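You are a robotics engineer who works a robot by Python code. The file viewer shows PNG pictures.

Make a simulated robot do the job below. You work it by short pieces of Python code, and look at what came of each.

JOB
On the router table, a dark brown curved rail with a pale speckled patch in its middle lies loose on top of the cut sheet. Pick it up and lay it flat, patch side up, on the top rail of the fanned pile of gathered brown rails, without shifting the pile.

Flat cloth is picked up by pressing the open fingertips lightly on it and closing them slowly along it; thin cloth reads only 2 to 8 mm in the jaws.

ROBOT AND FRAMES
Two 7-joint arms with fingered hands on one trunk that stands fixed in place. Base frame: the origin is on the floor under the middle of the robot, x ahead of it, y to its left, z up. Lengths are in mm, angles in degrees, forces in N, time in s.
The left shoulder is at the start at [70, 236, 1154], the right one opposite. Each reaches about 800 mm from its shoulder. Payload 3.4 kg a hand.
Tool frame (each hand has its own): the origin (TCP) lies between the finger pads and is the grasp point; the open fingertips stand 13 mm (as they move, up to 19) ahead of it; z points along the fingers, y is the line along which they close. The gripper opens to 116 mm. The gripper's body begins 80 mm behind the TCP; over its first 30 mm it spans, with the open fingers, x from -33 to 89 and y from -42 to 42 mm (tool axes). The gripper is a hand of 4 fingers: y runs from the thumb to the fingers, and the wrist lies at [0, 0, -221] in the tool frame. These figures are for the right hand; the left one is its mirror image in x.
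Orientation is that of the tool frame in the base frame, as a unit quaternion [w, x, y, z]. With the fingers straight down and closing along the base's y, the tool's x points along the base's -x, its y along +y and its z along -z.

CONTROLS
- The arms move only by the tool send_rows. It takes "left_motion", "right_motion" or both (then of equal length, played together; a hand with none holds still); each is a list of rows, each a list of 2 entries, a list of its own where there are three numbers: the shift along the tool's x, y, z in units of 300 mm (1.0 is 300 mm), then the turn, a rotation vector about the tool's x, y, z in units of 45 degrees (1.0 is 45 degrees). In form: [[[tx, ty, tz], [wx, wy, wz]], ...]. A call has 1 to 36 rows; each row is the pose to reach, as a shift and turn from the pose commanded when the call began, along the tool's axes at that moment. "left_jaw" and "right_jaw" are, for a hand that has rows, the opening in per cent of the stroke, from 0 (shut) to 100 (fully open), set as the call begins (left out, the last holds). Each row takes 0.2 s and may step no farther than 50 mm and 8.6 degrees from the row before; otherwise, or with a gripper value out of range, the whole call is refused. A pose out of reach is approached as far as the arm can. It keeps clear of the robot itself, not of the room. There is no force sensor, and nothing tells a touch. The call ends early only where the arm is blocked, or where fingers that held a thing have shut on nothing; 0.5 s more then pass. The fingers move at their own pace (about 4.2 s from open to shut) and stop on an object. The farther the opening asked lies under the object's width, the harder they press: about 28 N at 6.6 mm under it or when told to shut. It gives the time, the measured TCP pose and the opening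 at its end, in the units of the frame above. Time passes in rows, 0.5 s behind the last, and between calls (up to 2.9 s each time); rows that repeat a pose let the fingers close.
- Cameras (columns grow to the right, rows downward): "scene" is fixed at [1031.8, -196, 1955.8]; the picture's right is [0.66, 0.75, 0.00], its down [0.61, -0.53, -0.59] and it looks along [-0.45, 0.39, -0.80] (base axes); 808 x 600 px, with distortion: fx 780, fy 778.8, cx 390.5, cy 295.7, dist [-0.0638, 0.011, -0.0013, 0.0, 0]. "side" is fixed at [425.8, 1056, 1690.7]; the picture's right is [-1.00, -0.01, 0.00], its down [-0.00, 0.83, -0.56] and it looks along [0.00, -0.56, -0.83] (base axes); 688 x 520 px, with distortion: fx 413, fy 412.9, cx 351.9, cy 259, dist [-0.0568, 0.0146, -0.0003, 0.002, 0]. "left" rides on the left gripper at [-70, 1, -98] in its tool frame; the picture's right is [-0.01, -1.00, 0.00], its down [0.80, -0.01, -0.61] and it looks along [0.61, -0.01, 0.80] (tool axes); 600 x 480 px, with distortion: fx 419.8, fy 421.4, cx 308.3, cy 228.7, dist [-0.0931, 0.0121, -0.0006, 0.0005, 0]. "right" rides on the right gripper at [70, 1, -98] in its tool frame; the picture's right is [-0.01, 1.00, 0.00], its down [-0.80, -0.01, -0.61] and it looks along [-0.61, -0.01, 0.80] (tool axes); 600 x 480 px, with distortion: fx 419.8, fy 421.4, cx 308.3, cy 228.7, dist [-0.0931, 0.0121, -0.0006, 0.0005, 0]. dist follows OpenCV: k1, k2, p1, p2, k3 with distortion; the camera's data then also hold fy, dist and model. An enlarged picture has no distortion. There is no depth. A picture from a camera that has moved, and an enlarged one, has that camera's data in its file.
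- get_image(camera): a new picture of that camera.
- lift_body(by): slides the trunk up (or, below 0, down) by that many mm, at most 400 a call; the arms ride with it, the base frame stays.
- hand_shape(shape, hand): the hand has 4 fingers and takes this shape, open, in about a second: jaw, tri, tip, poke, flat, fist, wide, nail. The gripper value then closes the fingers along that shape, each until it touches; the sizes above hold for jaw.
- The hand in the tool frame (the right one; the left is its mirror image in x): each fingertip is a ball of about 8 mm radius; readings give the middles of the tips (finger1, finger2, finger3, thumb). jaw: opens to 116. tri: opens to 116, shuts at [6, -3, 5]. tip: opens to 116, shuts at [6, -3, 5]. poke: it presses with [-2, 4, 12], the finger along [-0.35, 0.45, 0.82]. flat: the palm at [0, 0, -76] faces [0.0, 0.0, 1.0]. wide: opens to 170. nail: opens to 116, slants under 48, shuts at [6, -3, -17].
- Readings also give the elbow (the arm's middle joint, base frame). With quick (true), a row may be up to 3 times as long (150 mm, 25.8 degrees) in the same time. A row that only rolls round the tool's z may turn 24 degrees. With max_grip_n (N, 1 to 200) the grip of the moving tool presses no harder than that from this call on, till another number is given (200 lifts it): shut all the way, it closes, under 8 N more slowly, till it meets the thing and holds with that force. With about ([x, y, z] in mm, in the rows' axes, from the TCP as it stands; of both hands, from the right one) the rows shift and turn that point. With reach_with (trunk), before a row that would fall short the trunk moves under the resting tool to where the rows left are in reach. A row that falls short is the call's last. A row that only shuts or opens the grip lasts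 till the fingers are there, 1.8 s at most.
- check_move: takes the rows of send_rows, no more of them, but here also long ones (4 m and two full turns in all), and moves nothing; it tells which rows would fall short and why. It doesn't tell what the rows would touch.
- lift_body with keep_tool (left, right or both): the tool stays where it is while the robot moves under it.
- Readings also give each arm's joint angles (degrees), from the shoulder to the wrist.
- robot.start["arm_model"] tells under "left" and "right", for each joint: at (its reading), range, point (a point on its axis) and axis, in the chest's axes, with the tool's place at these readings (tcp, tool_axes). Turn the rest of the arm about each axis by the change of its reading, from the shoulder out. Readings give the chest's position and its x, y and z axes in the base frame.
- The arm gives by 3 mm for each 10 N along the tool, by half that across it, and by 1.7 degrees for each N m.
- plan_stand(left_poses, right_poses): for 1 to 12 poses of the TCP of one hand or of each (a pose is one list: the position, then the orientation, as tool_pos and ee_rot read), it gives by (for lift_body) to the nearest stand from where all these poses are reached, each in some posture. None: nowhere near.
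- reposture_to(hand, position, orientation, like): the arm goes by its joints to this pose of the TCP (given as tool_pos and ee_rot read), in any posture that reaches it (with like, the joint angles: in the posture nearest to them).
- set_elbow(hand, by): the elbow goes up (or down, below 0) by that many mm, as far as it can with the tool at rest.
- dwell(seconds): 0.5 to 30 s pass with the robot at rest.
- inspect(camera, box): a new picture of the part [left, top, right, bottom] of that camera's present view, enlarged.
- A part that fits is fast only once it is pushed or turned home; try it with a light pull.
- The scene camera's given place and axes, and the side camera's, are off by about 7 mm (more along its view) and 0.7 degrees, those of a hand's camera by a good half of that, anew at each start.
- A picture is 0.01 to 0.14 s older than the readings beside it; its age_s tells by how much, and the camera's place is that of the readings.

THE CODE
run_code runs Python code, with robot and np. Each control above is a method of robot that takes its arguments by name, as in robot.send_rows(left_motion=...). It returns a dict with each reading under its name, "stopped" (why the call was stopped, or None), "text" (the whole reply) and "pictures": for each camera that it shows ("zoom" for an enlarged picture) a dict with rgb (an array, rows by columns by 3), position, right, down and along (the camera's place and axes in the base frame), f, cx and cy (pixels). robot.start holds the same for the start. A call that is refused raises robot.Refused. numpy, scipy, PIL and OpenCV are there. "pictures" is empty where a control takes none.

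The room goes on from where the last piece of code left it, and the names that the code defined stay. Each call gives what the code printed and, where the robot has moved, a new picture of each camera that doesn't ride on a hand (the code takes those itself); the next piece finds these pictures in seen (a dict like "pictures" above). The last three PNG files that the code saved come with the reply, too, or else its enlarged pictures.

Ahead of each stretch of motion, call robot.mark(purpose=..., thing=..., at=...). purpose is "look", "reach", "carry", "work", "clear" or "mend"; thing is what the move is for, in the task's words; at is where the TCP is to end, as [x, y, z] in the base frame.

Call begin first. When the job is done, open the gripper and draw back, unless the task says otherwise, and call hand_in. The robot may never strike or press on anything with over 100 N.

Request:
begin()

```text
The code runs in /workdir/runs/start0.
time_s: 0.0
left_tool_pos: [359.5, 413.5, 1066.2]
left_ee_rot: [0.0, 0.001, 1.0, 0.001]
left_width: 115.9
left_shape: jaw
left_fingertips: [[-19.3, 65.6, 5.2], [18.9, 66.4, 5.5], [19.0, -66.3, 4.9], [-18.8, -66.9, 5.2]]
left_joint angles: [-0.7, 89.9, 26.0, 114.1, -79.2, 112.9, -63.7]
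left_elbow: [95.7, 510.2, 1165.1]
right_tool_pos: [410.3, 19.3, 1079.5]
right_ee_rot: [0.001, -0.001, 1.0, -0.001]
right_width: 115.9
right_shape: jaw
right_fingertips: [[19.0, 66.4, 4.5], [-18.9, 65.8, 5.1], [-19.1, -66.3, 4.8], [18.9, -66.0, 5.3]]
right_joint angles: [91.3, 8.5, -64.9, 90.4, 91.5, -115.2, -7.5]
right_elbow: [341.7, -251.8, 1170.7]
trunk travel left (down, up): [-661.0, 279.0]
chest position: [2.4, 1.5, 1152.8]
chest axes: [[1.0, -0.0002, -0.0023], [0.0002, 1.0, -0.0016], [0.0023, 0.0016, 1.0]]
at 0 s; pictures: scene, side
```

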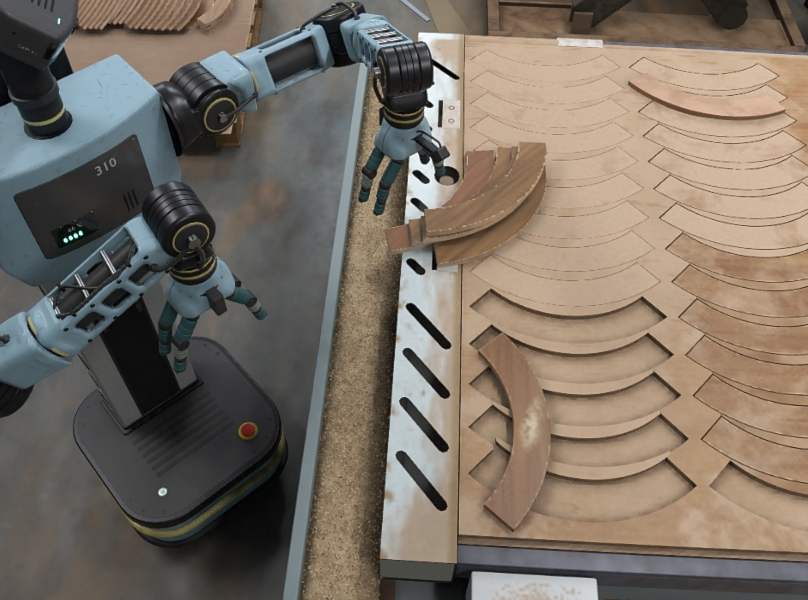

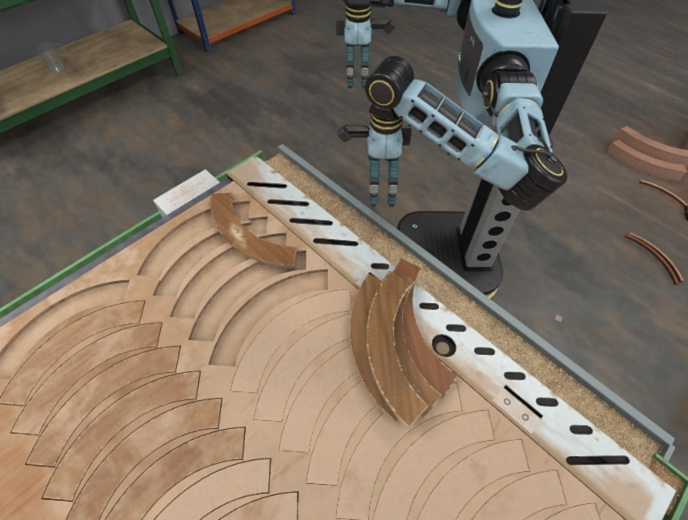

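```python
import numpy as np, cv2
from PIL import Image
S=robot.start
print(S.keys())
print({k:{kk:vv for kk,vv in v.items() if kk!='rgb'} for k,v in S['pictures'].items()})
print(S['arm_model'])
z1=robot.inspect(camera='scene',box=[430,320,650,540])
z2=robot.inspect(camera='scene',box=[370,110,570,290])
z3=robot.inspect(camera='side',box=[320,250,480,440])
```

```text
dict_keys(['stopped', 'text', 'time_s', 'left_tool_pos', 'left_ee_rot', 'left_width', 'left_shape', 'left_fingertips', 'left_joint angles', 'left_elbow', 'right_tool_pos', 'right_ee_rot', 'right_width', 'right_shape', 'right_fingertips', 'right_joint angles', 'right_elbow', 'trunk travel left (down, up)', 'chest position', 'chest axes', 'pictures', 'arm_model'])
{'scene': {'position': array([1031.8, -196. , 1955.8]), 'right': array([0.6572, 0.7537, 0.    ]), 'down': array([ 0.606 , -0.5285, -0.5945]), 'along': array([-0.4481,  0.3907, -0.8041]), 'f': 780.0, 'cx': 390.5, 'cy': 295.7, 'fy': 778.8, 'dist': array([-0.0638,  0.011 , -0.0013,  0.    ,  0.    ]), 'model': 'radial', 'age_s': 0.094}, 'right': {'position': array([ 340.9,   21. , 1176.6]), 'right': array([ 0.0096,  1.    , -0.0012]), 'down': array([ 0.7947, -0.0068,  0.6069]), 'along': array([ 0.6069, -0.0069, -0.7947]), 'f': 419.8, 'cx': 308.3, 'cy': 228.7, 'fy': 421.4, 'dist': array([-0.0931,  0.0121, -0.0006,  0.0005,  0.    ]), 'model': 'radial', 'age_s': 0.024}, 'left': {'position': array([ 430.3,  414.6, 1164.9]), 'right': array([ 7.4e-03, -1.0e+00,  3.0e-04]), 'down': array([-0.7948, -0.0057,  0.6069]), 'along': array([-0.6068, -0.0047, -0.7949]), 'f': 419.8, 'cx': 308.3, 'cy': 228.7, 'fy': 421.4, 'dist': array([-0.0931,  0.0121, -0.0006,  0.0005,  0.    ]), 'model': 'radial', 'age_s': 0.032}, 'side': {'position': array([ 425.8, 1056. , 1690.7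]), 'right': array([-1.    , -0.0059,  0.    ]), 'down': array([-0.0049,  0.8276, -0.5613]), 'along': array([ 0.0033, -0.5613, -0.8276]), 'f': 413.0, 'cx': 351.9, 'cy': 259.0, 'fy': 412.9, 'dist': array([-0.0568,  0.0146, -0.0003,  0.002 ,  0.    ]), 'model': 'radial', 'age_s': 0.074}}
{'left': {'at': [-0.7, 89.94, 26.0, 114.13, -79.23, 112.95, -63.72], 'range': [[-66.0, 170.0], [-23.0, 147.0], [-147.0, 147.0], [2.0, 144.0], [-164.0, 164.0], [-115.0, 115.0], [-172.0, 172.0]], 'point': [[67.3, 167.3, 0.5], [67.3, 234.2, 0.6], [67.3, 316.3, 0.7], [93.2, 507.7, 13.1], [183.8, 494.2, 56.2], [353.9, 409.8, 137.0], [354.1, 409.9, 82.0]], 'axis': [[0.0, -1.0, -0.0016], [1.0, 0.0, -0.0099], [0.0, -1.0, -0.0006], [0.4294, 0.0005, -0.9031], [-0.8242, 0.409, -0.3917], [0.4429, 0.8966, 0.0042], [-0.0036, -0.0029, 1.0]], 'slides': [False, False, False, False, False, False, False], 'tcp': [354.7, 410.4, -84.4], 'tool_axes': [[-1.0, 0.0001, -0.0036], [0.0001, 1.0, 0.0029], [0.0036, 0.0029, -1.0]]}, 'right': {'at': [91.26, 8.54, -64.91, 90.43, 91.45, -115.23, -7.52], 'range': [[-66.0, 170.0], [-23.0, 147.0], [-147.0, 147.0], [2.0, 144.0], [-164.0, 164.0], [-115.0, 115.0], [-172.0, 172.0]], 'point': [[67.3, -171.1, 0.0], [67.3, -238.0, -0.1], [148.4, -250.1, 1.8], [341.3, -252.9, 18.7], [381.0, -169.9, 61.0], [405.0, 15.0, 149.5], [405.3, 15.1, 94.5]], 'axis': [[0.0, -1.0, -0.0016], [0.0243, 0.0016, -0.9997], [0.9886, -0.1485, 0.0238], [-0.0849, -0.4208, 0.9032], [0.1166, 0.896, 0.4284], [0.9914, -0.131, 0.0042], [0.0044, 0.0019, -1.0]], 'slides': [False, False, False, False, False, False, False], 'tcp': [406.0, 15.4, -72.0], 'tool_axes': [[-1.0, 0.0001, -0.0044], [0.0001, 1.0, 0.0019], [0.0044, 0.0019, -1.0]]}}
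at 0 s; pictures: 002_zoom.png, 003_zoom.png, 004_zoom.png
```

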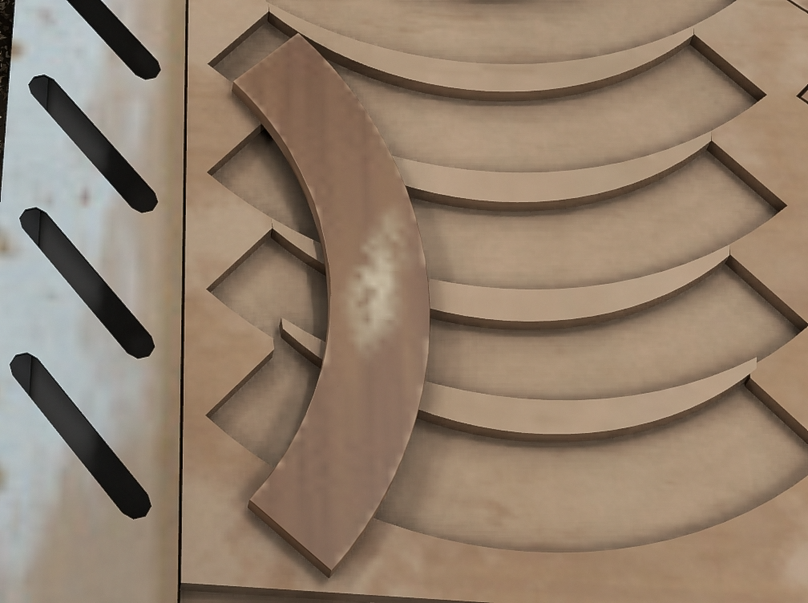

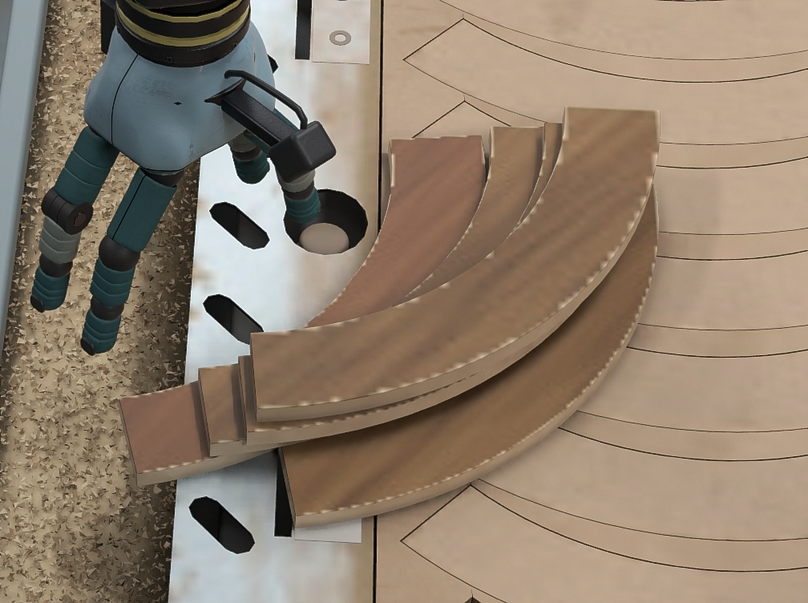

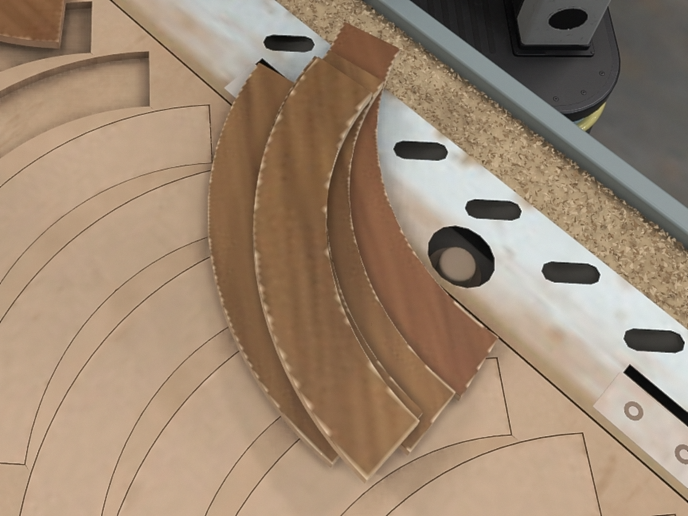

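```python
z4=robot.inspect(camera='side',box=[195,180,325,280])
for n in ('left','right'):
    Image.fromarray(S['pictures'][n]['rgb']).save(f'h_{n}.png')
Image.fromarray(z4['pictures']['zoom']['rgb']).save('z4.png')
for z in (z1,z2,z3,z4):
    print({k:(v if k!='rgb' else v.shape) for k,v in z['pictures']['zoom'].items()})
```

```text
{'position': array([1031.8, -196. , 1955.8]), 'right': array([0.6572, 0.7537, 0.    ]), 'down': array([ 0.606 , -0.5285, -0.5945]), 'along': array([-0.4481,  0.3907, -0.8041]), 'f': 2098.5, 'cx': -3.3, 'cy': -65.7, 'age_s': 0.094, 'rgb': (603, 808, 3)}
{'position': array([1031.8, -196. , 1955.8]), 'right': array([0.6572, 0.7537, 0.    ]), 'down': array([ 0.606 , -0.5285, -0.5945]), 'along': array([-0.4481,  0.3907, -0.8041]), 'f': 2592.5, 'cx': 137.9, 'cy': 621.6, 'age_s': 0.094, 'rgb': (603, 808, 3)}
{'position': array([ 425.8, 1056. , 1690.7]), 'right': array([-1.    , -0.0059,  0.    ]), 'down': array([-0.0049,  0.8276, -0.5613]), 'along': array([ 0.0033, -0.5613, -0.8276]), 'f': 1104.9, 'cx': 213.8, 'cy': 24.2, 'age_s': 0.074, 'rgb': (516, 688, 3)}
{'position': array([ 425.8, 1056. , 1690.7]), 'right': array([-1.    , -0.0059,  0.    ]), 'down': array([-0.0049,  0.8276, -0.5613]), 'along': array([ 0.0033, -0.5613, -0.8276]), 'f': 2107.1, 'cx': 818.0, 'cy': 407.5, 'age_s': 0.074, 'rgb': (516, 688, 3)}
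at 0 s; pictures: h_left.png, h_right.png, z4.png
```

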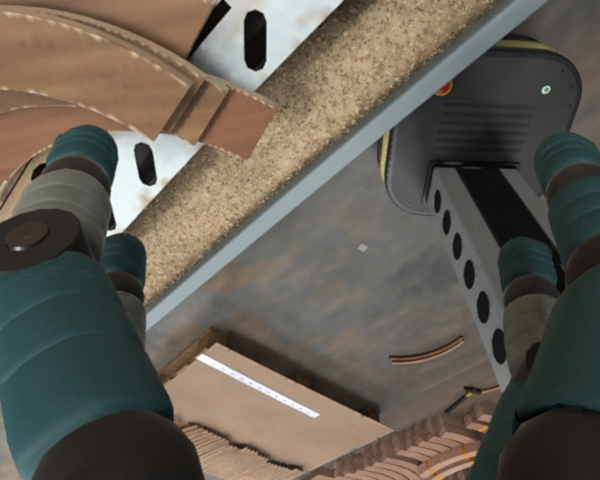

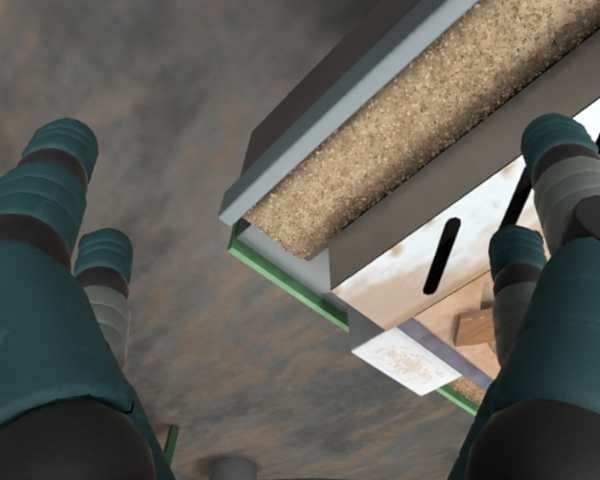

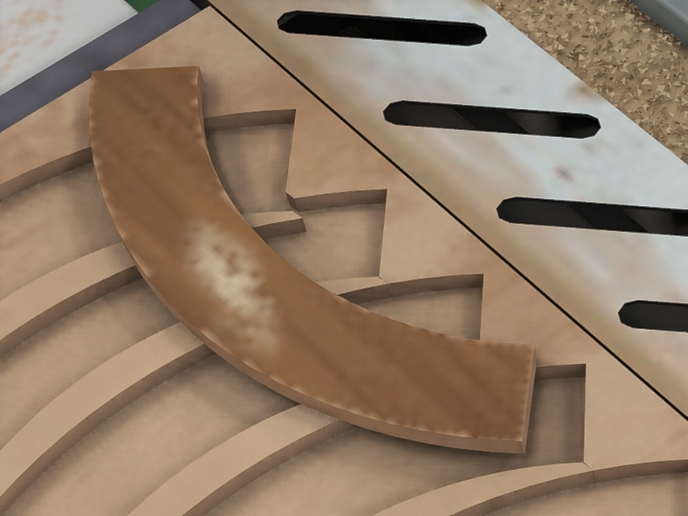

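```python
def ray(c,uv):
    u,v=uv
    f=c['f'];fy=c.get('fy',f)
    if 'dist' in c and c['dist'] is not None:
        K=np.array([[f,0,c['cx']],[0,fy,c['cy']],[0,0,1]])
        x,y=cv2.undistortPoints(np.array([[[u,v]]],float),K,np.array(c['dist'],float))[0,0]
    else:
        x=(u-c['cx'])/f;y=(v-c['cy'])/fy
    d=x*np.array(c['right'])+y*np.array(c['down'])+np.array(c['along'])
    return np.array(c['position'],float),d/np.linalg.norm(d)
def tri(*obs):
    A=np.zeros((3,3));b=np.zeros(3);R=[]
    for c,uv in obs:
        o,d=ray(c,uv);M=np.eye(3)-np.outer(d,d);A+=M;b+=M@o;R.append((o,M))
    p=np.linalg.solve(A,b)
    return p,[round(float(np.linalg.norm(M@(p-o))),1) for o,M in R]
def onz(c,uv,z):
    o,d=ray(c,uv);return o+d*(z-o[2])/d[2]
def proj(c,p):
    p=np.atleast_2d(np.array(p,float))-c['position']
    X=p@c['right'];Y=p@c['down'];Z=p@c['along']
    x=X/Z;y=Y/Z
    if 'dist' in c and c['dist'] is not None:
        k1,k2,p1,p2,k3=c['dist'];r2=x*x+y*y
        g=1+k1*r2+k2*r2*r2+k3*r2**3
        x,y=x*g+2*p1*x*y+p2*(r2+2*x*x),y*g+p1*(r2+2*y*y)+2*p2*x*y
    return np.c_[c['f']*x+c['cx'],c.get('fy',c['f'])*y+c['cy']]
Z1,Z2,Z3,Z4=[z['pictures']['zoom'] for z in (z1,z2,z3,z4)]
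np.set_printoptions(precision=1,suppress=True)
print('loose')
for a,b in [((299,33),(525,440)),((233,83),(534,346)),((249,500),(198,66)),((330,570),(92,72))]:
    print(*tri((Z1,a),(Z4,b)))
print('sheet corners')
for a,b in [((208,64),(585,364)),((207,172),(483,274)),((206,290),(387,189)),((206,415),(296,109)),((180,583),(209,8))]:
    print(*tri((Z1,a),(Z4,b)))
print('pile')
for a,b in [((566,108),(419,420)),((659,111),(367,478)),((251,334),(373,92)),((257,408),(316,57)),((121,398),(399,48)),((136,474),(347,24)),((391,140),(496,339))]:
    print(*tri((Z2,a),(Z3,b)))
z5=robot.inspect(camera='side',box=[360,250,440,310])
z6=robot.inspect(camera='side',box=[375,365,465,435])
z7=robot.inspect(camera='left',box=[0,0,300,200])
```

```text
loose
[578.1 467.5 792.5] [0.6, 0.6]
[577.7 407.2 791.6] [1.5, 1.5]
[786.3 212.4 796. ] [2.1, 2.1]
[845.6 217.8 796.5] [2.7, 2.7]
sheet corners
[551.7 410.9 780.6] [1.4, 1.4]
[610.9 352.  781.9] [1.7, 1.7]
[670.4 292.6 782.3] [1.6, 1.6]
[729.5 234.4 783.8] [1.6, 1.6]
[792.7 153.  783.1] [2.5, 2.5]
pile
[270.  830.8 818.9] [0.3, 0.3]
[312.3 872.9 819.7] [0.5, 0.5]
[285.  542.8 824.7] [1.0, 1.0]
[333.3 505.4 826.5] [1.1, 1.1]
[249.8 472.1 789.8] [0.4, 0.4]
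[298.  441.9 786.5] [0.4, 0.4]
[192.5 755.2 782.7] [0.3, 0.3]
at 0 s; pictures: 006_zoom.png, 007_zoom.png, 008_zoom.png
```

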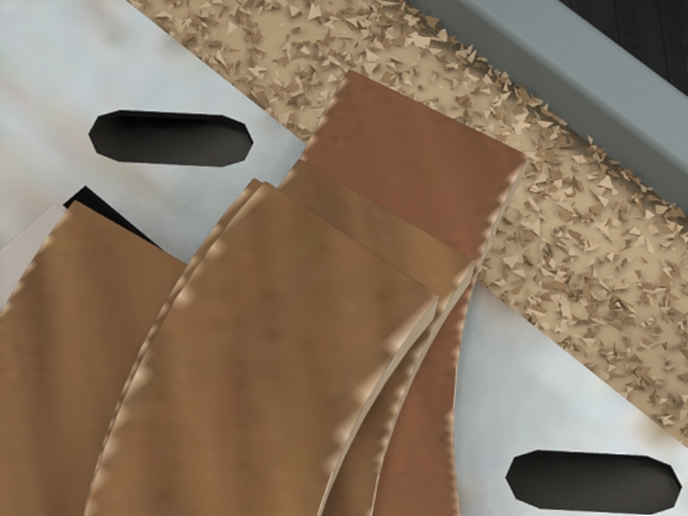

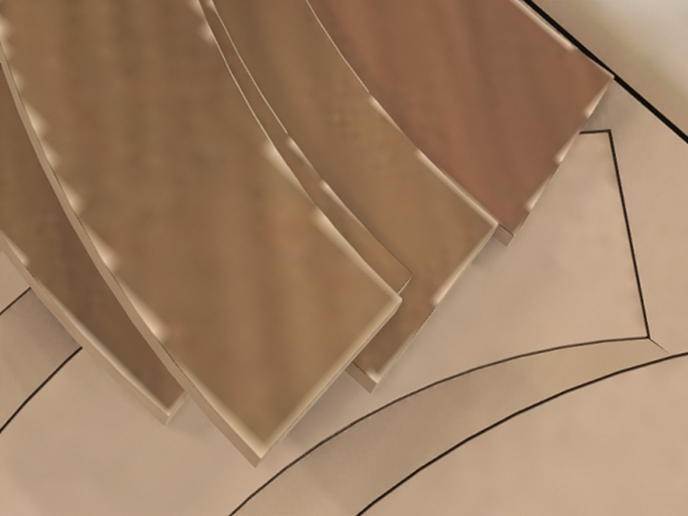

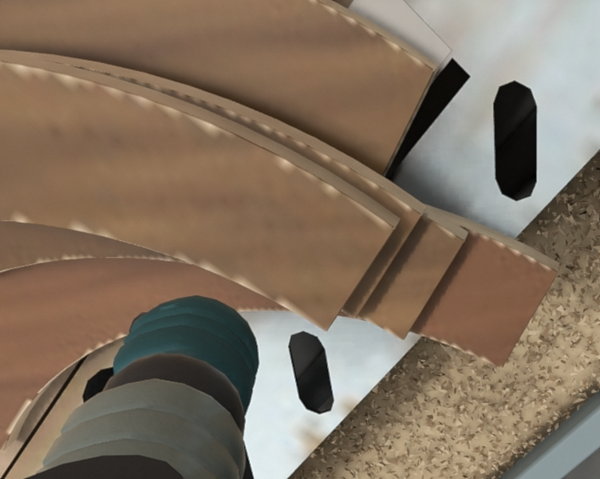

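```python
from scipy.spatial.transform import Rotation as Rot
def q2R(q): return Rot.from_quat([q[1],q[2],q[3],q[0]]).as_matrix()
def R2q(R):
    x,y,z,w=Rot.from_matrix(R).as_quat();return [float(w),float(x),float(y),float(z)]
def Rdown(th):
    t=np.radians(th);y=np.array([np.cos(t),np.sin(t),0]);z=np.array([0,0,-1.]);return np.c_[np.cross(y,z),y,z]
for name,C,z,ths in (('loose',(577.7,194.2),795,(47,65,75,78,80,82,84)),('pile',(119.7,678),840,(3,8,12,16,20,30))):
    for th in ths:
        p=[C[0]+243*np.cos(np.radians(th)),C[1]+243*np.sin(np.radians(th)),z]
        r=robot.plan_stand(left_poses=[[float(v) for v in p]+R2q(Rdown(th))])
        print(name,th,np.array(p),round(np.hypot(p[0]-69.7,p[1]-235.7)),r['text'][:160].replace('\n',' '))
def tips(r,h):
    return np.array(r[h+'_tool_pos'])+np.array(r[h+'_fingertips'])@q2R(r[h+'_ee_rot']).T
ims=[];TZ={}
for cam in ('scene','side'):
    for h in ('left','right'):
        uv=proj(S['pictures'][cam],tips(S,h));lo=uv.min(0)-15;hi=uv.max(0)+15
        c=robot.inspect(camera=cam,box=[int(lo[0]),int(lo[1]),int(hi[0]),int(hi[1])])['pictures']['zoom'];TZ[cam,h]=c
        im=c['rgb'].copy()
        for p,q in zip(tips(S,h),proj(c,tips(S,h))):
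            cv2.circle(im,tuple(int(round(a)) for a in q),int(8*c['f']/((p-c['position'])@c['along'])),(255,0,0),1)
        print(cam,h,proj(c,tips(S,h)).tolist(),c['f'])
        ims.append(im)
Image.fromarray(np.hstack(ims[:2])).save('a.png');Image.fromarray(np.hstack(ims[2:])).save('b.png')
```

```text
loose 47 [743.4 371.9 795. ] 687 by: None
loose 65 [680.4 414.4 795. ] 636 by: None
loose 75 [640.6 428.9 795. ] 603 by: None
loose 78 [628.2 431.9 795. ] 592 by: None
loose 80 [619.9 433.5 795. ] 585 by: None
loose 82 [611.5 434.8 795. ] 577 by: None
loose 84 [603.1 435.9 795. ] 570 by: None
pile 3 [362.4 690.7 840. ] 541 by: -100.0
pile 8 [360.3 711.8 840. ] 558 by: None
pile 12 [357.4 728.5 840. ] 571 by: None
pile 16 [353.3 745.  840. ] 583 by: None
pile 20 [348.  761.1 840. ] 595 by: None
pile 30 [330.1 799.5 840. ] 621 by: None
scene left [[693.9581668528099, 205.84872782288187], [578.554430858888, 113.81813234950505], [117.204853873817, 395.7630346802234], [230.36787818591745, 496.24955664814115]] 5842.2
scene right [[607.0601205397987, 92.80134949772113], [699.3920032617362, 193.8178221096594], [208.23801741222064, 512.9897842067481], [118.89746987257035, 405.05570064424955]] 4709.0
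side left [[285.335908973963, 409.7871146594885], [412.82192199032977, 413.20972020921454], [392.5011239747666, 108.95806417638221], [276.4737269392087, 107.7817561152275]] 2816.7
side right [[412.1616472235706, 387.08547324983056], [282.4746620785756, 387.23242513280366], [282.93802023942106, 138.94254924341703], [404.3455021771073, 141.52470928862294]] 3607.3
at 0 s; pictures: scene, side, a.png, b.png
```

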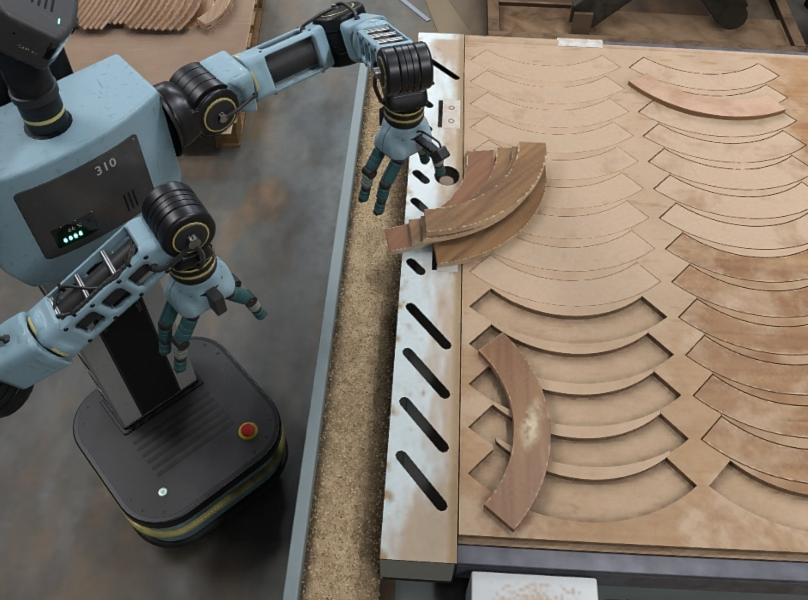

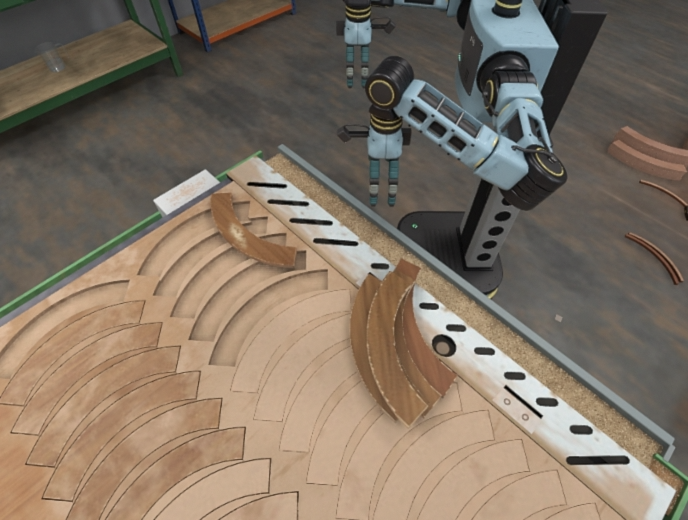

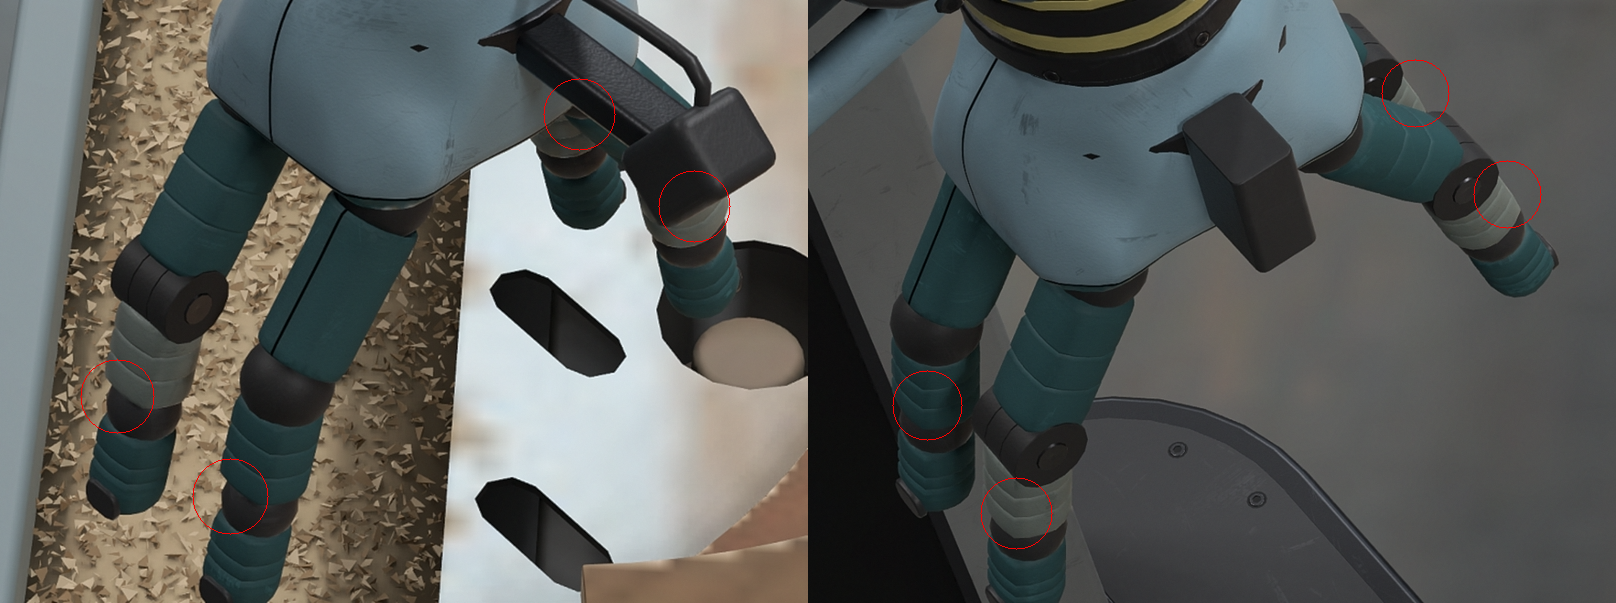

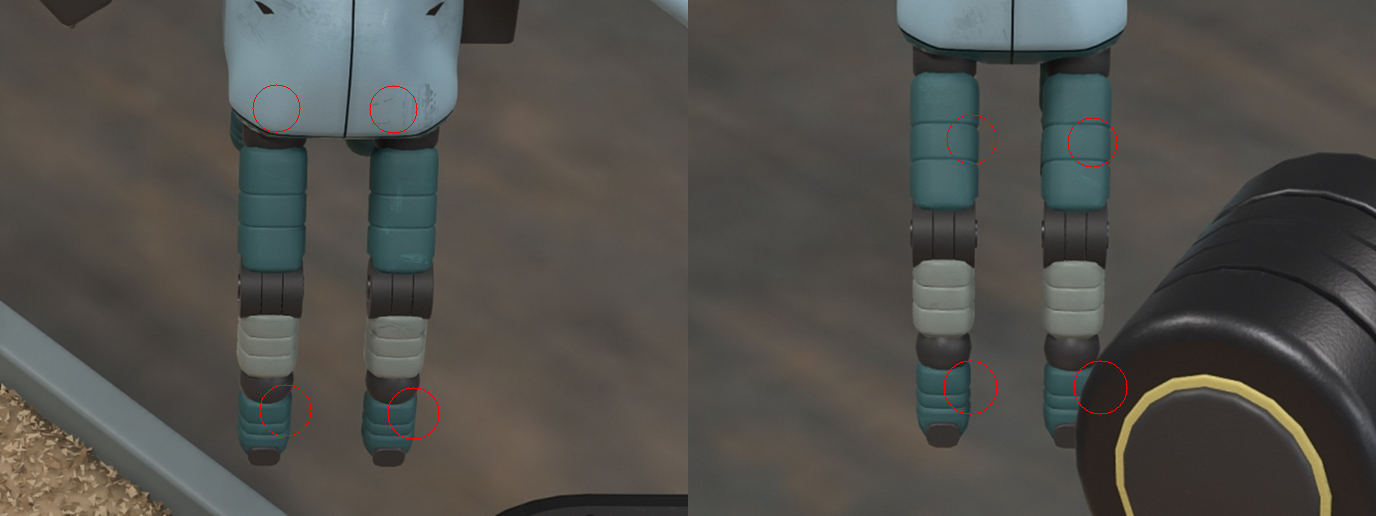

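```python
Z5,Z6,Z7=[z['pictures']['zoom'] for z in (z5,z6,z7)]
def zoom(cam,box): return robot.inspect(camera=cam,box=[int(b) for b in box])['pictures']['zoom']
Z8=zoom('right',[320,200,540,400])
Z9=zoom('scene',[370,430,620,600])
Z10=zoom('side',[145,140,305,240])
Z11=zoom('scene',[410,25,650,165])
Z12=zoom('side',[480,370,688,520])
def side(*ims):
    H=max(i.shape[0] for i in ims)
    return Image.fromarray(np.hstack([np.pad(i,((0,H-i.shape[0]),(0,0),(0,0))) for i in ims]))
side(Z8['rgb']).save('a.png');side(Z9['rgb'],Z10['rgb']).save('b.png');side(Z11['rgb'],Z12['rgb']).save('c.png')
```

```text
at 0 s; pictures: a.png, b.png, c.png
```

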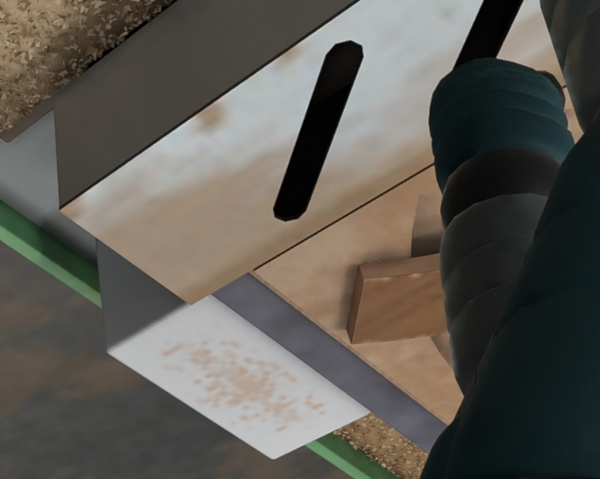

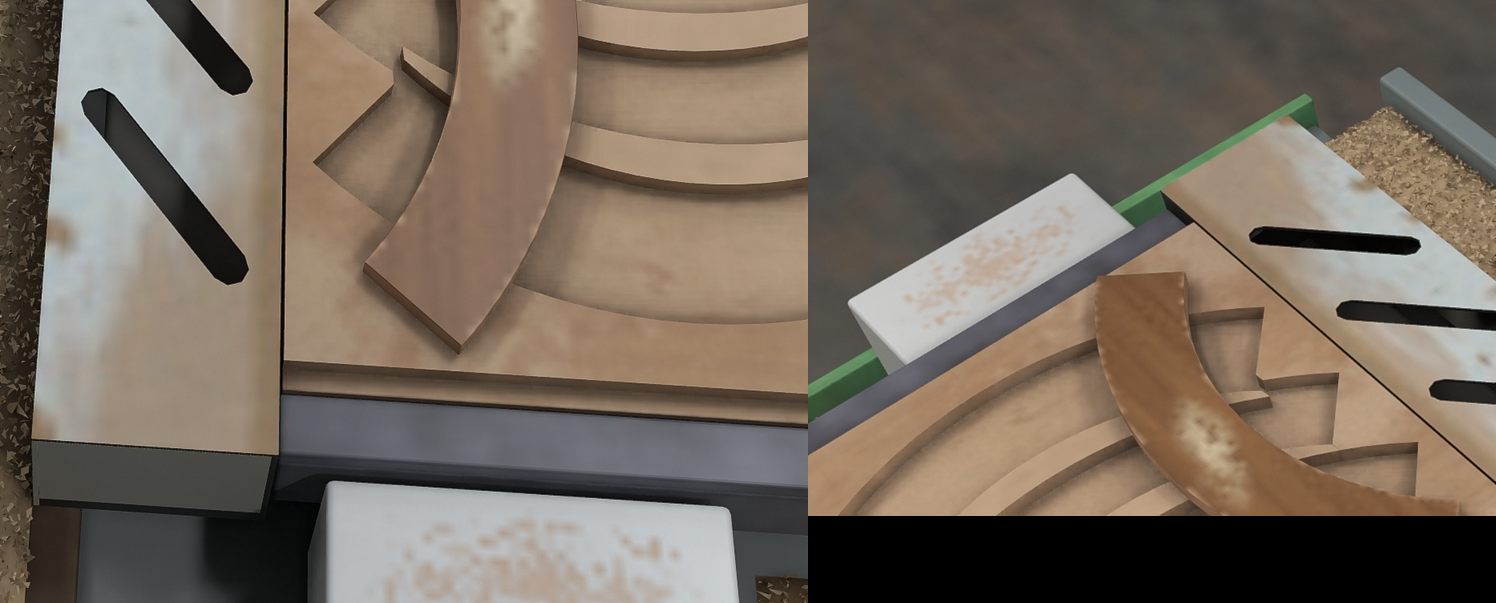

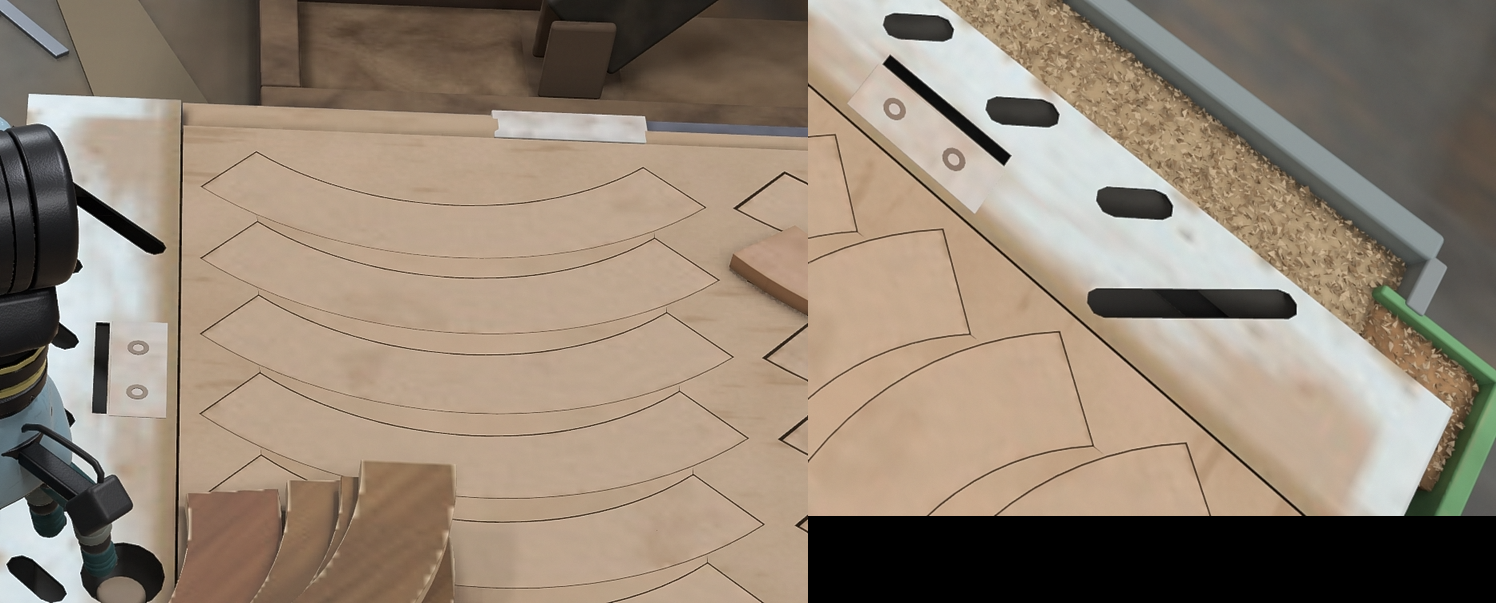

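```python
def ball(im,c,p,r=8,s=1,col=(255,0,0)):
    d=p-c['position'];d/=np.linalg.norm(d);a=np.cross(d,[0,0,1.]);a/=np.linalg.norm(a);b=np.cross(d,a)
    t=np.linspace(0,2*np.pi,40)
    uv=(proj(c,p+r*(np.outer(np.cos(t),a)+np.outer(np.sin(t),b)))+0.5)*s-0.5
    cv2.polylines(im,[np.round(uv*16).astype(np.int32)],True,col,1,cv2.LINE_AA,4)
for h in ('left','right'):
    c=S['pictures'][h];im=cv2.resize(c['rgb'],None,fx=2,fy=2,interpolation=cv2.INTER_CUBIC)
    for p in tips(S,h): ball(im,c,p,s=2)
    print(h,proj(c,tips(S,h))*2)
    Image.fromarray(im).save(f'h_{h}.png')
```

```text
left [[ 152.   295.3]
 [ 220.1  503.4]
 [1015.5  510.8]
 [1095.5  305.7]]
right [[1094.2  293.8]
 [1014.9  503.7]
 [ 210.   513.1]
 [ 133.3  302.6]]
at 0 s; pictures: h_left.png, h_right.png
```

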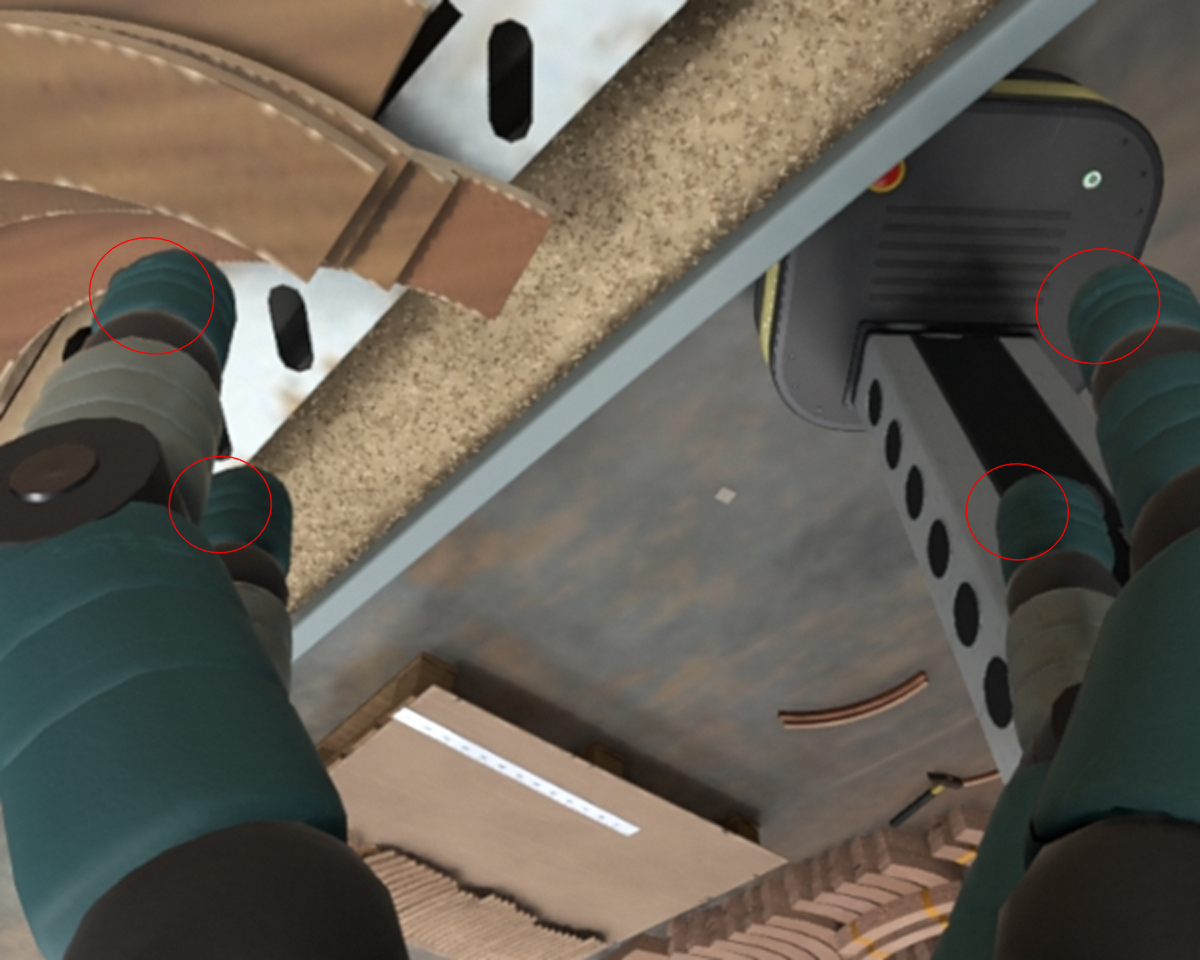

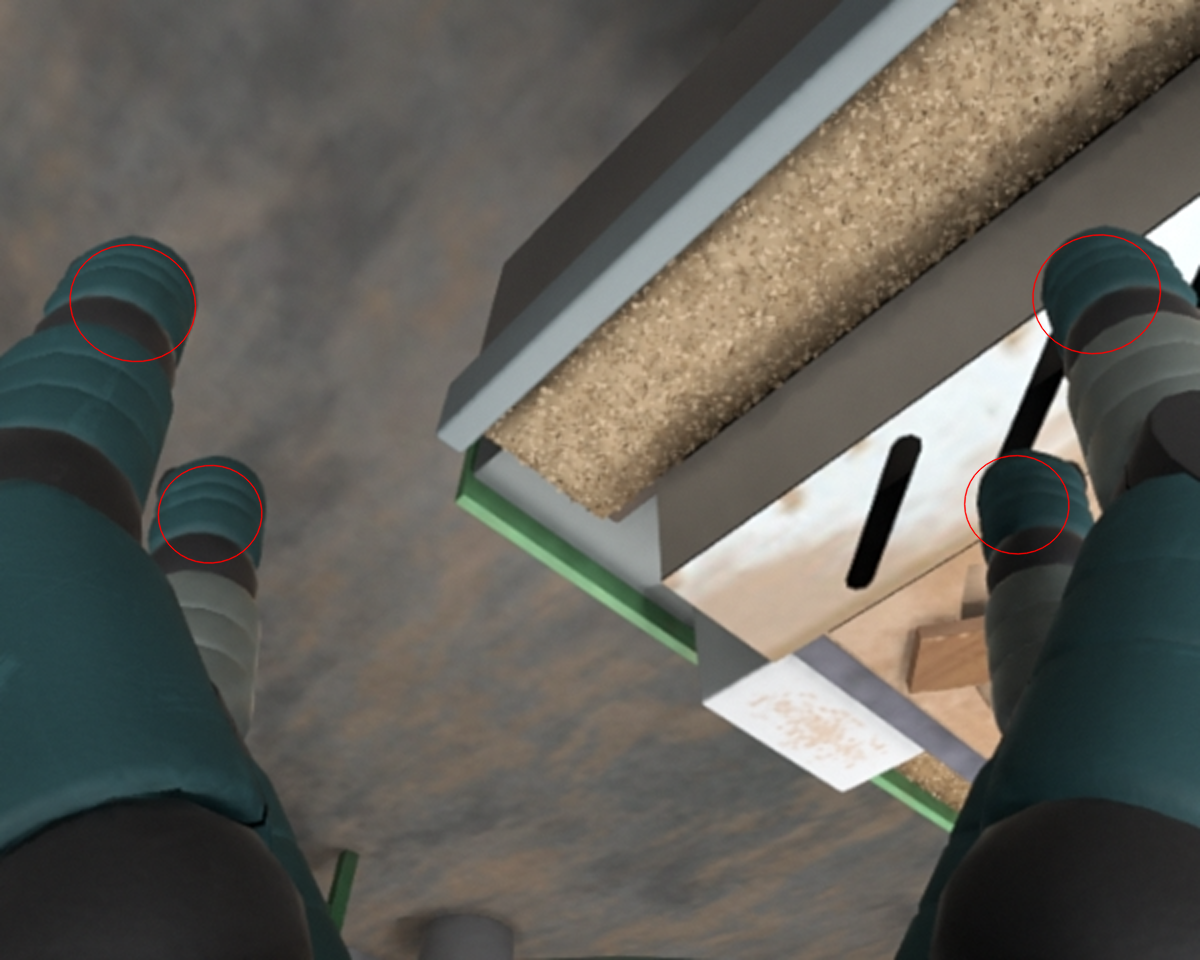

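```python
from scipy.optimize import least_squares
P=S['pictures']
for c in (Z1,Z2,Z9,Z11,TZ['scene','left'],TZ['scene','right'],P['scene']): c['cam']='scene'
for c in (Z3,Z4,Z5,Z6,Z10,Z12,TZ['side','left'],TZ['side','right'],P['side']): c['cam']='side'
Z7['cam']='left';P['left']['cam']='left';Z8['cam']='right';P['right']['cam']='right'
# name: (level or None, [(pic,uv,sigma)])
PT={
'L_no':(1,[(Z1,(299,33),1.5),(Z4,(525,440),2)]),
'L_ni':(1,[(Z1,(233,83),1.5),(Z4,(535,346),2)]),
'L_fi':(1,[(Z1,(249,500),1.5),(Z4,(198,66),1.5),(Z8,(359,264),1.5),(Z9,(364,262),1.5)]),
'L_fo':(1,[(Z1,(330,570),1.5),(Z4,(92,72),1.5),(Z8,(353,343),2),(Z9,(459,346),1.5)]),
's1':(0,[(Z1,(208,64),1.5),(Z4,(585,364),1.5)]),
's2':(0,[(Z1,(207,172),1.5),(Z4,(483,274),1.5)]),
's3':(0,[(Z1,(206,290),1.5),(Z4,(387,189),1.5)]),
's4':(0,[(Z1,(206,415),1.5),(Z4,(296,109),1.5),(Z8,(419,194),1.5),(Z9,(313,162),1.5)]),
's5':(0,[(Z1,(181,583),1.5),(Z4,(209,8),1.5),(Z8,(253,271),1.5),(Z9,(283,360),1.5)]),
'w1':('w',[(Z9,(32,439),1.5),(Z10,(1288-808,115),1.5),(Z8,(59,210),1.5)]),
'w2':('w',[(Z9,(279,455),1.5),(Z10,(1161-808,191),1.5),(Z8,(191,305),2)]),
'w3':('w',[(Z11,(29,94),1.5),(Z12,(1453-808,410),1.5)]),
'f1':(0,[(Z11,(201,186),1.5),(Z12,(1186-808,443),1.5)]),
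'f2':(0,[(Z11,(201,257),1.5),(Z12,(1060-808,332),1.5)]),
'f3':(0,[(Z11,(200,333),1.5),(Z12,(943-808,229),1.5)]),
'f4':(0,[(Z11,(200,413),1.5),(Z12,(835-808,134),1.5),(Z2,(404,59),1.5)]),
'f5':(0,[(Z11,(257,222),1.5),(Z12,(1093-808,446),1.5)]),
'f6':(0,[(Z11,(259,295),1.5),(Z12,(970-808,334),1.5)]),
'f7':(0,[(Z2,(464,101),1.5),(Z6,(649,337),1.5)]),
'P_fi':(4,[(Z2,(566,108),1.5),(Z6,(402,298),2)]),
'P_fo':(4,[(Z2,(659,111),1.5),(Z6,(262,460),2)]),
'P_ni':(4,[(Z2,(251,334),1.5),(Z5,(437,298),2),(Z7,(328,331),1.5)]),
'P_no':(4,[(Z2,(257,408),1.5),(Z5,(264,181),2),(Z7,(396,229),1.5)]),
'B_ni':(1,[(Z2,(121,398),1.5),(Z5,(527,156),2),(Z7,(503,367),1.5)]),
'B_no':(1,[(Z2,(136,474),1.5),(Z5,(349,70),2),(Z7,(558,271),1.5)]),
'B_fi':(1,[(Z2,(391,140),1.5),(Z6,(613,77),2)]),
'C_no':(None,[(Z2,(294,514),2),(Z5,(76,200),2),(Z7,(433,68),1.5)]),
'floor':('floor',[(P['left'],(362.3,247.3),0.7),(P['side'],(558.5,318),0.7)]),
'led':(None,[(P['left'],(545.8,89.5),0.7),(P['side'],(415.5,226),0.7),(P['scene'],(163,492),0.7)]),
}
tl,tr=tips(S,'left'),tips(S,'right')
KN=[(TZ['scene','left'],tl[0],(699,284),5),(TZ['scene','left'],tl[1],(585,194),5),(TZ['scene','left'],tl[2],(127,479),5),(TZ['scene','left'],tl[3],(240,578),6),
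(TZ['scene','right'],tr[1],(708,264),5),(TZ['scene','right'],tr[3],(127,478),5),
(TZ['side','left'],tl[0],(264,434),4),(TZ['side','left'],tl[1],(389,435),4),(TZ['side','right'],tr[1],(254.5,416),4),(TZ['side','right'],tr[0],(382,416),4),
(P['left'],tl[0],(86,154),3),(P['left'],tl[1],(120,258),3),(P['left'],tl[2],(523,261),3),(P['left'],tl[3],(565,160),3),
(P['right'],tr[0],(552,143),3),(P['right'],tr[1],(513,249),3),(P['right'],tr[2],(106,252),3),(P['right'],tr[3],(67,147),3)]
CAMS=['scene','side','left','right']
def corr(c,x6):
    R=np.c_[c['right'],c['down'],c['along']];R2=R@Rot.from_rotvec(np.radians(x6[3:])).as_matrix()
    d=dict(c);d['position']=np.array(c['position'])+R@x6[:3];d['right'],d['down'],d['along']=R2.T;return d
def BA():
    global CX,T,TH,PP
    names=list(PT)
    x0=np.r_[np.zeros(24),785,12,785,np.concatenate([tri(*[(c,uv) for c,uv,s in PT[n][1]])[0] for n in names])]
    def res(x,lab=False):
        r=[];L=[];cx={n:x[6*i:6*i+6] for i,n in enumerate(CAMS)}
        for n in CAMS:
            s=np.array([5,5,9,.6,.6,.6])*(1 if n in('scene','side') else .55);r+=list(cx[n]/s);L+=[n]*6
        for i,n in enumerate(names):
            p=x[27+3*i:30+3*i];lv,ob=PT[n]
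            if lv is not None:
                zz=x[26] if lv=='w' else 0 if lv=='floor' else x[24]+lv*x[25]
                r.append((p[2]-zz)/(2 if lv=='floor' else 0.2));L.append(n+'z')
            for c,uv,s in ob: r+=list((proj(corr(c,cx[c['cam']]),p)[0]-uv)/s);L+=[n+c['cam']]*2
        for c,p,uv,s in KN: r+=list((proj(corr(c,cx[c['cam']]),p)[0]-uv)/s);L+=['tip'+c['cam']]*2
        return (np.array(r),L) if lab else np.array(r)
    o=least_squares(res,x0,loss='soft_l1',f_scale=1.5);x=o.x
    sd=np.sqrt(np.diag(np.linalg.inv(o.jac.T@o.jac)))
    CX={n:x[6*i:6*i+6] for i,n in enumerate(CAMS)};T,TH=x[24],x[25];PP={n:x[27+3*i:30+3*i] for i,n in enumerate(names)}
    for n in CAMS: print(n,np.round(CX[n],2).tolist())
    print('T,th,w',np.round(x[24:27],2).tolist(),np.round(sd[24:27],2).tolist())
    r,L=res(x,True);print('rms',r.std(),[(l,round(v,1)) for l,v in zip(L,r) if abs(v)>1.8])
    for n in names: print(n,PP[n])
BA()
def cc(c): return corr(c,CX[c['cam']])
```

```text
scene [-4.08, -3.82, 0.59, 0.6, 0.09, 0.18]
side [2.44, -3.27, 4.23, 0.31, 0.35, -0.07]
left [-4.3, -1.44, 1.78, 0.23, -0.0, -0.11]
right [-0.57, 1.3, 1.19, 0.16, -0.14, 0.05]
T,th,w [799.31, 11.8, 799.02] [1.11, 0.18, 1.32]
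rms 0.7554833439692884 [('L_firight', np.float64(9.5))]
L_no [567.6 469.9 811.1]
L_ni [566.9 410.4 811.1]
L_fi [772.6 215.8 811.1]
L_fo [831.4 221.  811.1]
s1 [541.4 414.  799.3]
s2 [599.8 355.3 799.3]
s3 [658.4 296.2 799.3]
s4 [716.8 238.3 799.4]
s5 [779.1 157.3 799.3]
w1 [728.1  43.2 799. ]
w2 [809.3 124.4 799. ]
w3 [-211.6  983.8  799. ]
f1 [ -44.7 1001.2  799.3]
f2 [ 13.7 942.8 799.3]
f3 [ 72.4 883.7 799.3]
f4 [131.3 825.1 799.3]
f5 [  11.2 1002.8  799.3]
f6 [ 70.  944.1 799.3]
f7 [186.9 826.6 799.3]
P_fi [266.9 828.5 846.5]
P_fo [308.6 871.  846.5]
P_ni [280.  545.7 846.5]
P_no [325.7 507.9 846.6]
B_ni [243.7 475.4 811.1]
B_no [294.3 444.7 811.1]
B_fi [189.8 753.9 811.1]
C_no [378.  492.3 811.9]
floor [-530.   215.7    0.4]
led [ 134.  -121.4  243.7]
at 0 s; pictures: none, as the robot has not moved
```

```python
PT['L_fi'][1][2]=(Z8,(363,280),2)
BA()
def topview(c,z,x0=100,x1=950,y0=0,y1=950,s=1.0):
    # picture: right = +x, up = +y
    xs=np.arange(x0,x1,1/s);ys=np.arange(y1,y0,-1/s);X,Y=np.meshgrid(xs,ys)
    uv=proj(cc(c),np.c_[X.ravel(),Y.ravel(),np.full(X.size,z)]).astype(np.float32)
    return cv2.remap(c['rgb'],uv[:,0].reshape(X.shape),uv[:,1].reshape(X.shape),cv2.INTER_CUBIC)
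im=topview(P['scene'],T+TH)
for g in range(0,1000,100):
    cv2.line(im,(g-100,0),(g-100,950),(0,0,255),1);cv2.line(im,(0,950-g),(850,950-g),(0,0,255),1)
    cv2.putText(im,str(g),(g-98,945),0,.4,(255,255,0));cv2.putText(im,str(g),(2,948-g),0,.4,(255,255,0))
for r in (550,578): cv2.circle(im,(-30,950-236),r,(255,0,0),1)
Image.fromarray(im).save('a.png')
cmdP=np.array(S['left_tool_pos']);cmdR=q2R(S['left_ee_rot'])
def row(p,R,P0=None,R0=None):
    P0=cmdP if P0 is None else P0;R0=cmdR if R0 is None else R0
    return [(R0.T@(np.array(p)-P0)/300).tolist(),(Rot.from_matrix(R0.T@R).as_rotvec(degrees=True)/45).tolist()]
for x in (570,580,590,600,610):
    r=robot.check_move(left_motion=[row([x,438,813],Rdown(83))])
    print(x,round(np.hypot(x-69.7,438-235.7)),r['text'])
```

```text
scene [-4.08, -3.9, 0.33, 0.6, 0.09, 0.18]
side [2.26, -3.52, 4.08, 0.3, 0.35, -0.07]
left [-4.27, -1.45, 1.77, 0.23, -0.02, -0.11]
right [-0.39, 1.38, 1.3, 0.2, -0.2, 0.01]
T,th,w [799.23, 11.84, 798.71] [1.11, 0.18, 1.32]
rms 0.4075750851617752 []
L_no [567.6 469.9 811.1]
L_ni [566.9 410.4 811. ]
L_fi [772.9 216.1 811.1]
L_fo [831.4 221.  811.1]
s1 [541.5 414.  799.2]
s2 [599.8 355.3 799.2]
s3 [658.4 296.2 799.2]
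s4 [716.8 238.2 799.3]
s5 [779.1 157.1 799.2]
w1 [728.   43.  798.7]
w2 [809.3 124.3 798.7]
w3 [-211.9  984.   798.7]
f1 [ -44.8 1001.4  799.2]
f2 [ 13.6 942.9 799.2]
f3 [ 72.4 883.8 799.2]
f4 [131.3 825.2 799.3]
f5 [  11.1 1002.9  799.2]
f6 [ 69.9 944.2 799.2]
f7 [186.9 826.6 799.2]
P_fi [266.9 828.6 846.6]
P_fo [308.7 871.  846.6]
P_ni [280.  545.7 846.6]
P_no [325.7 508.  846.6]
B_ni [243.7 475.5 811.1]
B_no [294.3 444.8 811.1]
B_fi [189.8 753.9 811.1]
C_no [378.  492.3 811.8]
floor [-530.2  216.     0.4]
led [ 133.7 -121.5  243.1]
570 540 left hand would fall short: row 1 (row 1: joint 1, 2 at its end (1 is at the shoulder); short by 32.0 mm and 1.0 degrees; another posture of the arm reaches the last pose; with reach_with the robot looks for a place from which the rows are in reach)
left fingertips at the last pose, as now bent (base frame): [[596.0, 501.0, 809.0], [558.0, 505.0, 809.0], [542.0, 374.0, 809.0], [580.0, 370.0, 809.0]]
580 549 left hand would fall short: row 1 (row 1: joint 1, 2 at its end (1 is at the shoulder); short by 40.0 mm and 1.0 degrees; another posture of the arm reaches the last pose; with reach_with the robot looks for a place from which the rows are in reach)
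left fingertips at the last pose, as now bent (base frame): [[606.0, 501.0, 809.0], [568.0, 505.0, 809.0], [552.0, 374.0, 809.0], [590.0, 370.0, 809.0]]
590 558 left hand would fall short: row 1 (row 1: joint 1, 2 at its end (1 is at the shoulder); short by 49.0 mm and 1.0 degrees; another posture of the arm reaches the last pose; with reach_with the robot looks for a place from which the rows are in reach)
left fingertips at the last pose, as now bent (base frame): [[616.0, 501.0, 809.0], [578.0, 505.0, 809.0], [562.0, 374.0, 809.0], [600.0, 370.0, 809.0]]
600 568 left hand would fall short: row 1 (row 1: joint 1, 2 at its end (1 is at the shoulder); short by 58.0 mm and 1.0 degrees; another posture of the arm reaches the last pose; with reach_with the robot looks for a place from which the rows are in reach)
left fingertips at the last pose, as now bent (base frame): [[626.0, 501.0, 809.0], [588.0, 505.0, 809.0], [572.0, 374.0, 809.0], [610.0, 370.0, 809.0]]
610 577 left hand would fall short: row 1 (row 1: joint 1, 2 at its end (1 is at the shoulder); short by 67.0 mm and 1.0 degrees; the last pose is in reach with the trunk moved by -50.0 mm; with reach_with the robot looks for a place from which the rows are in reach)
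left fingertips at the last pose, as now bent (base frame): [[636.0, 501.0, 809.0], [598.0, 505.0, 809.0], [582.0, 374.0, 809.0], [620.0, 370.0, 809.0]]
at 0 s; pictures: scene, side, a.png
```

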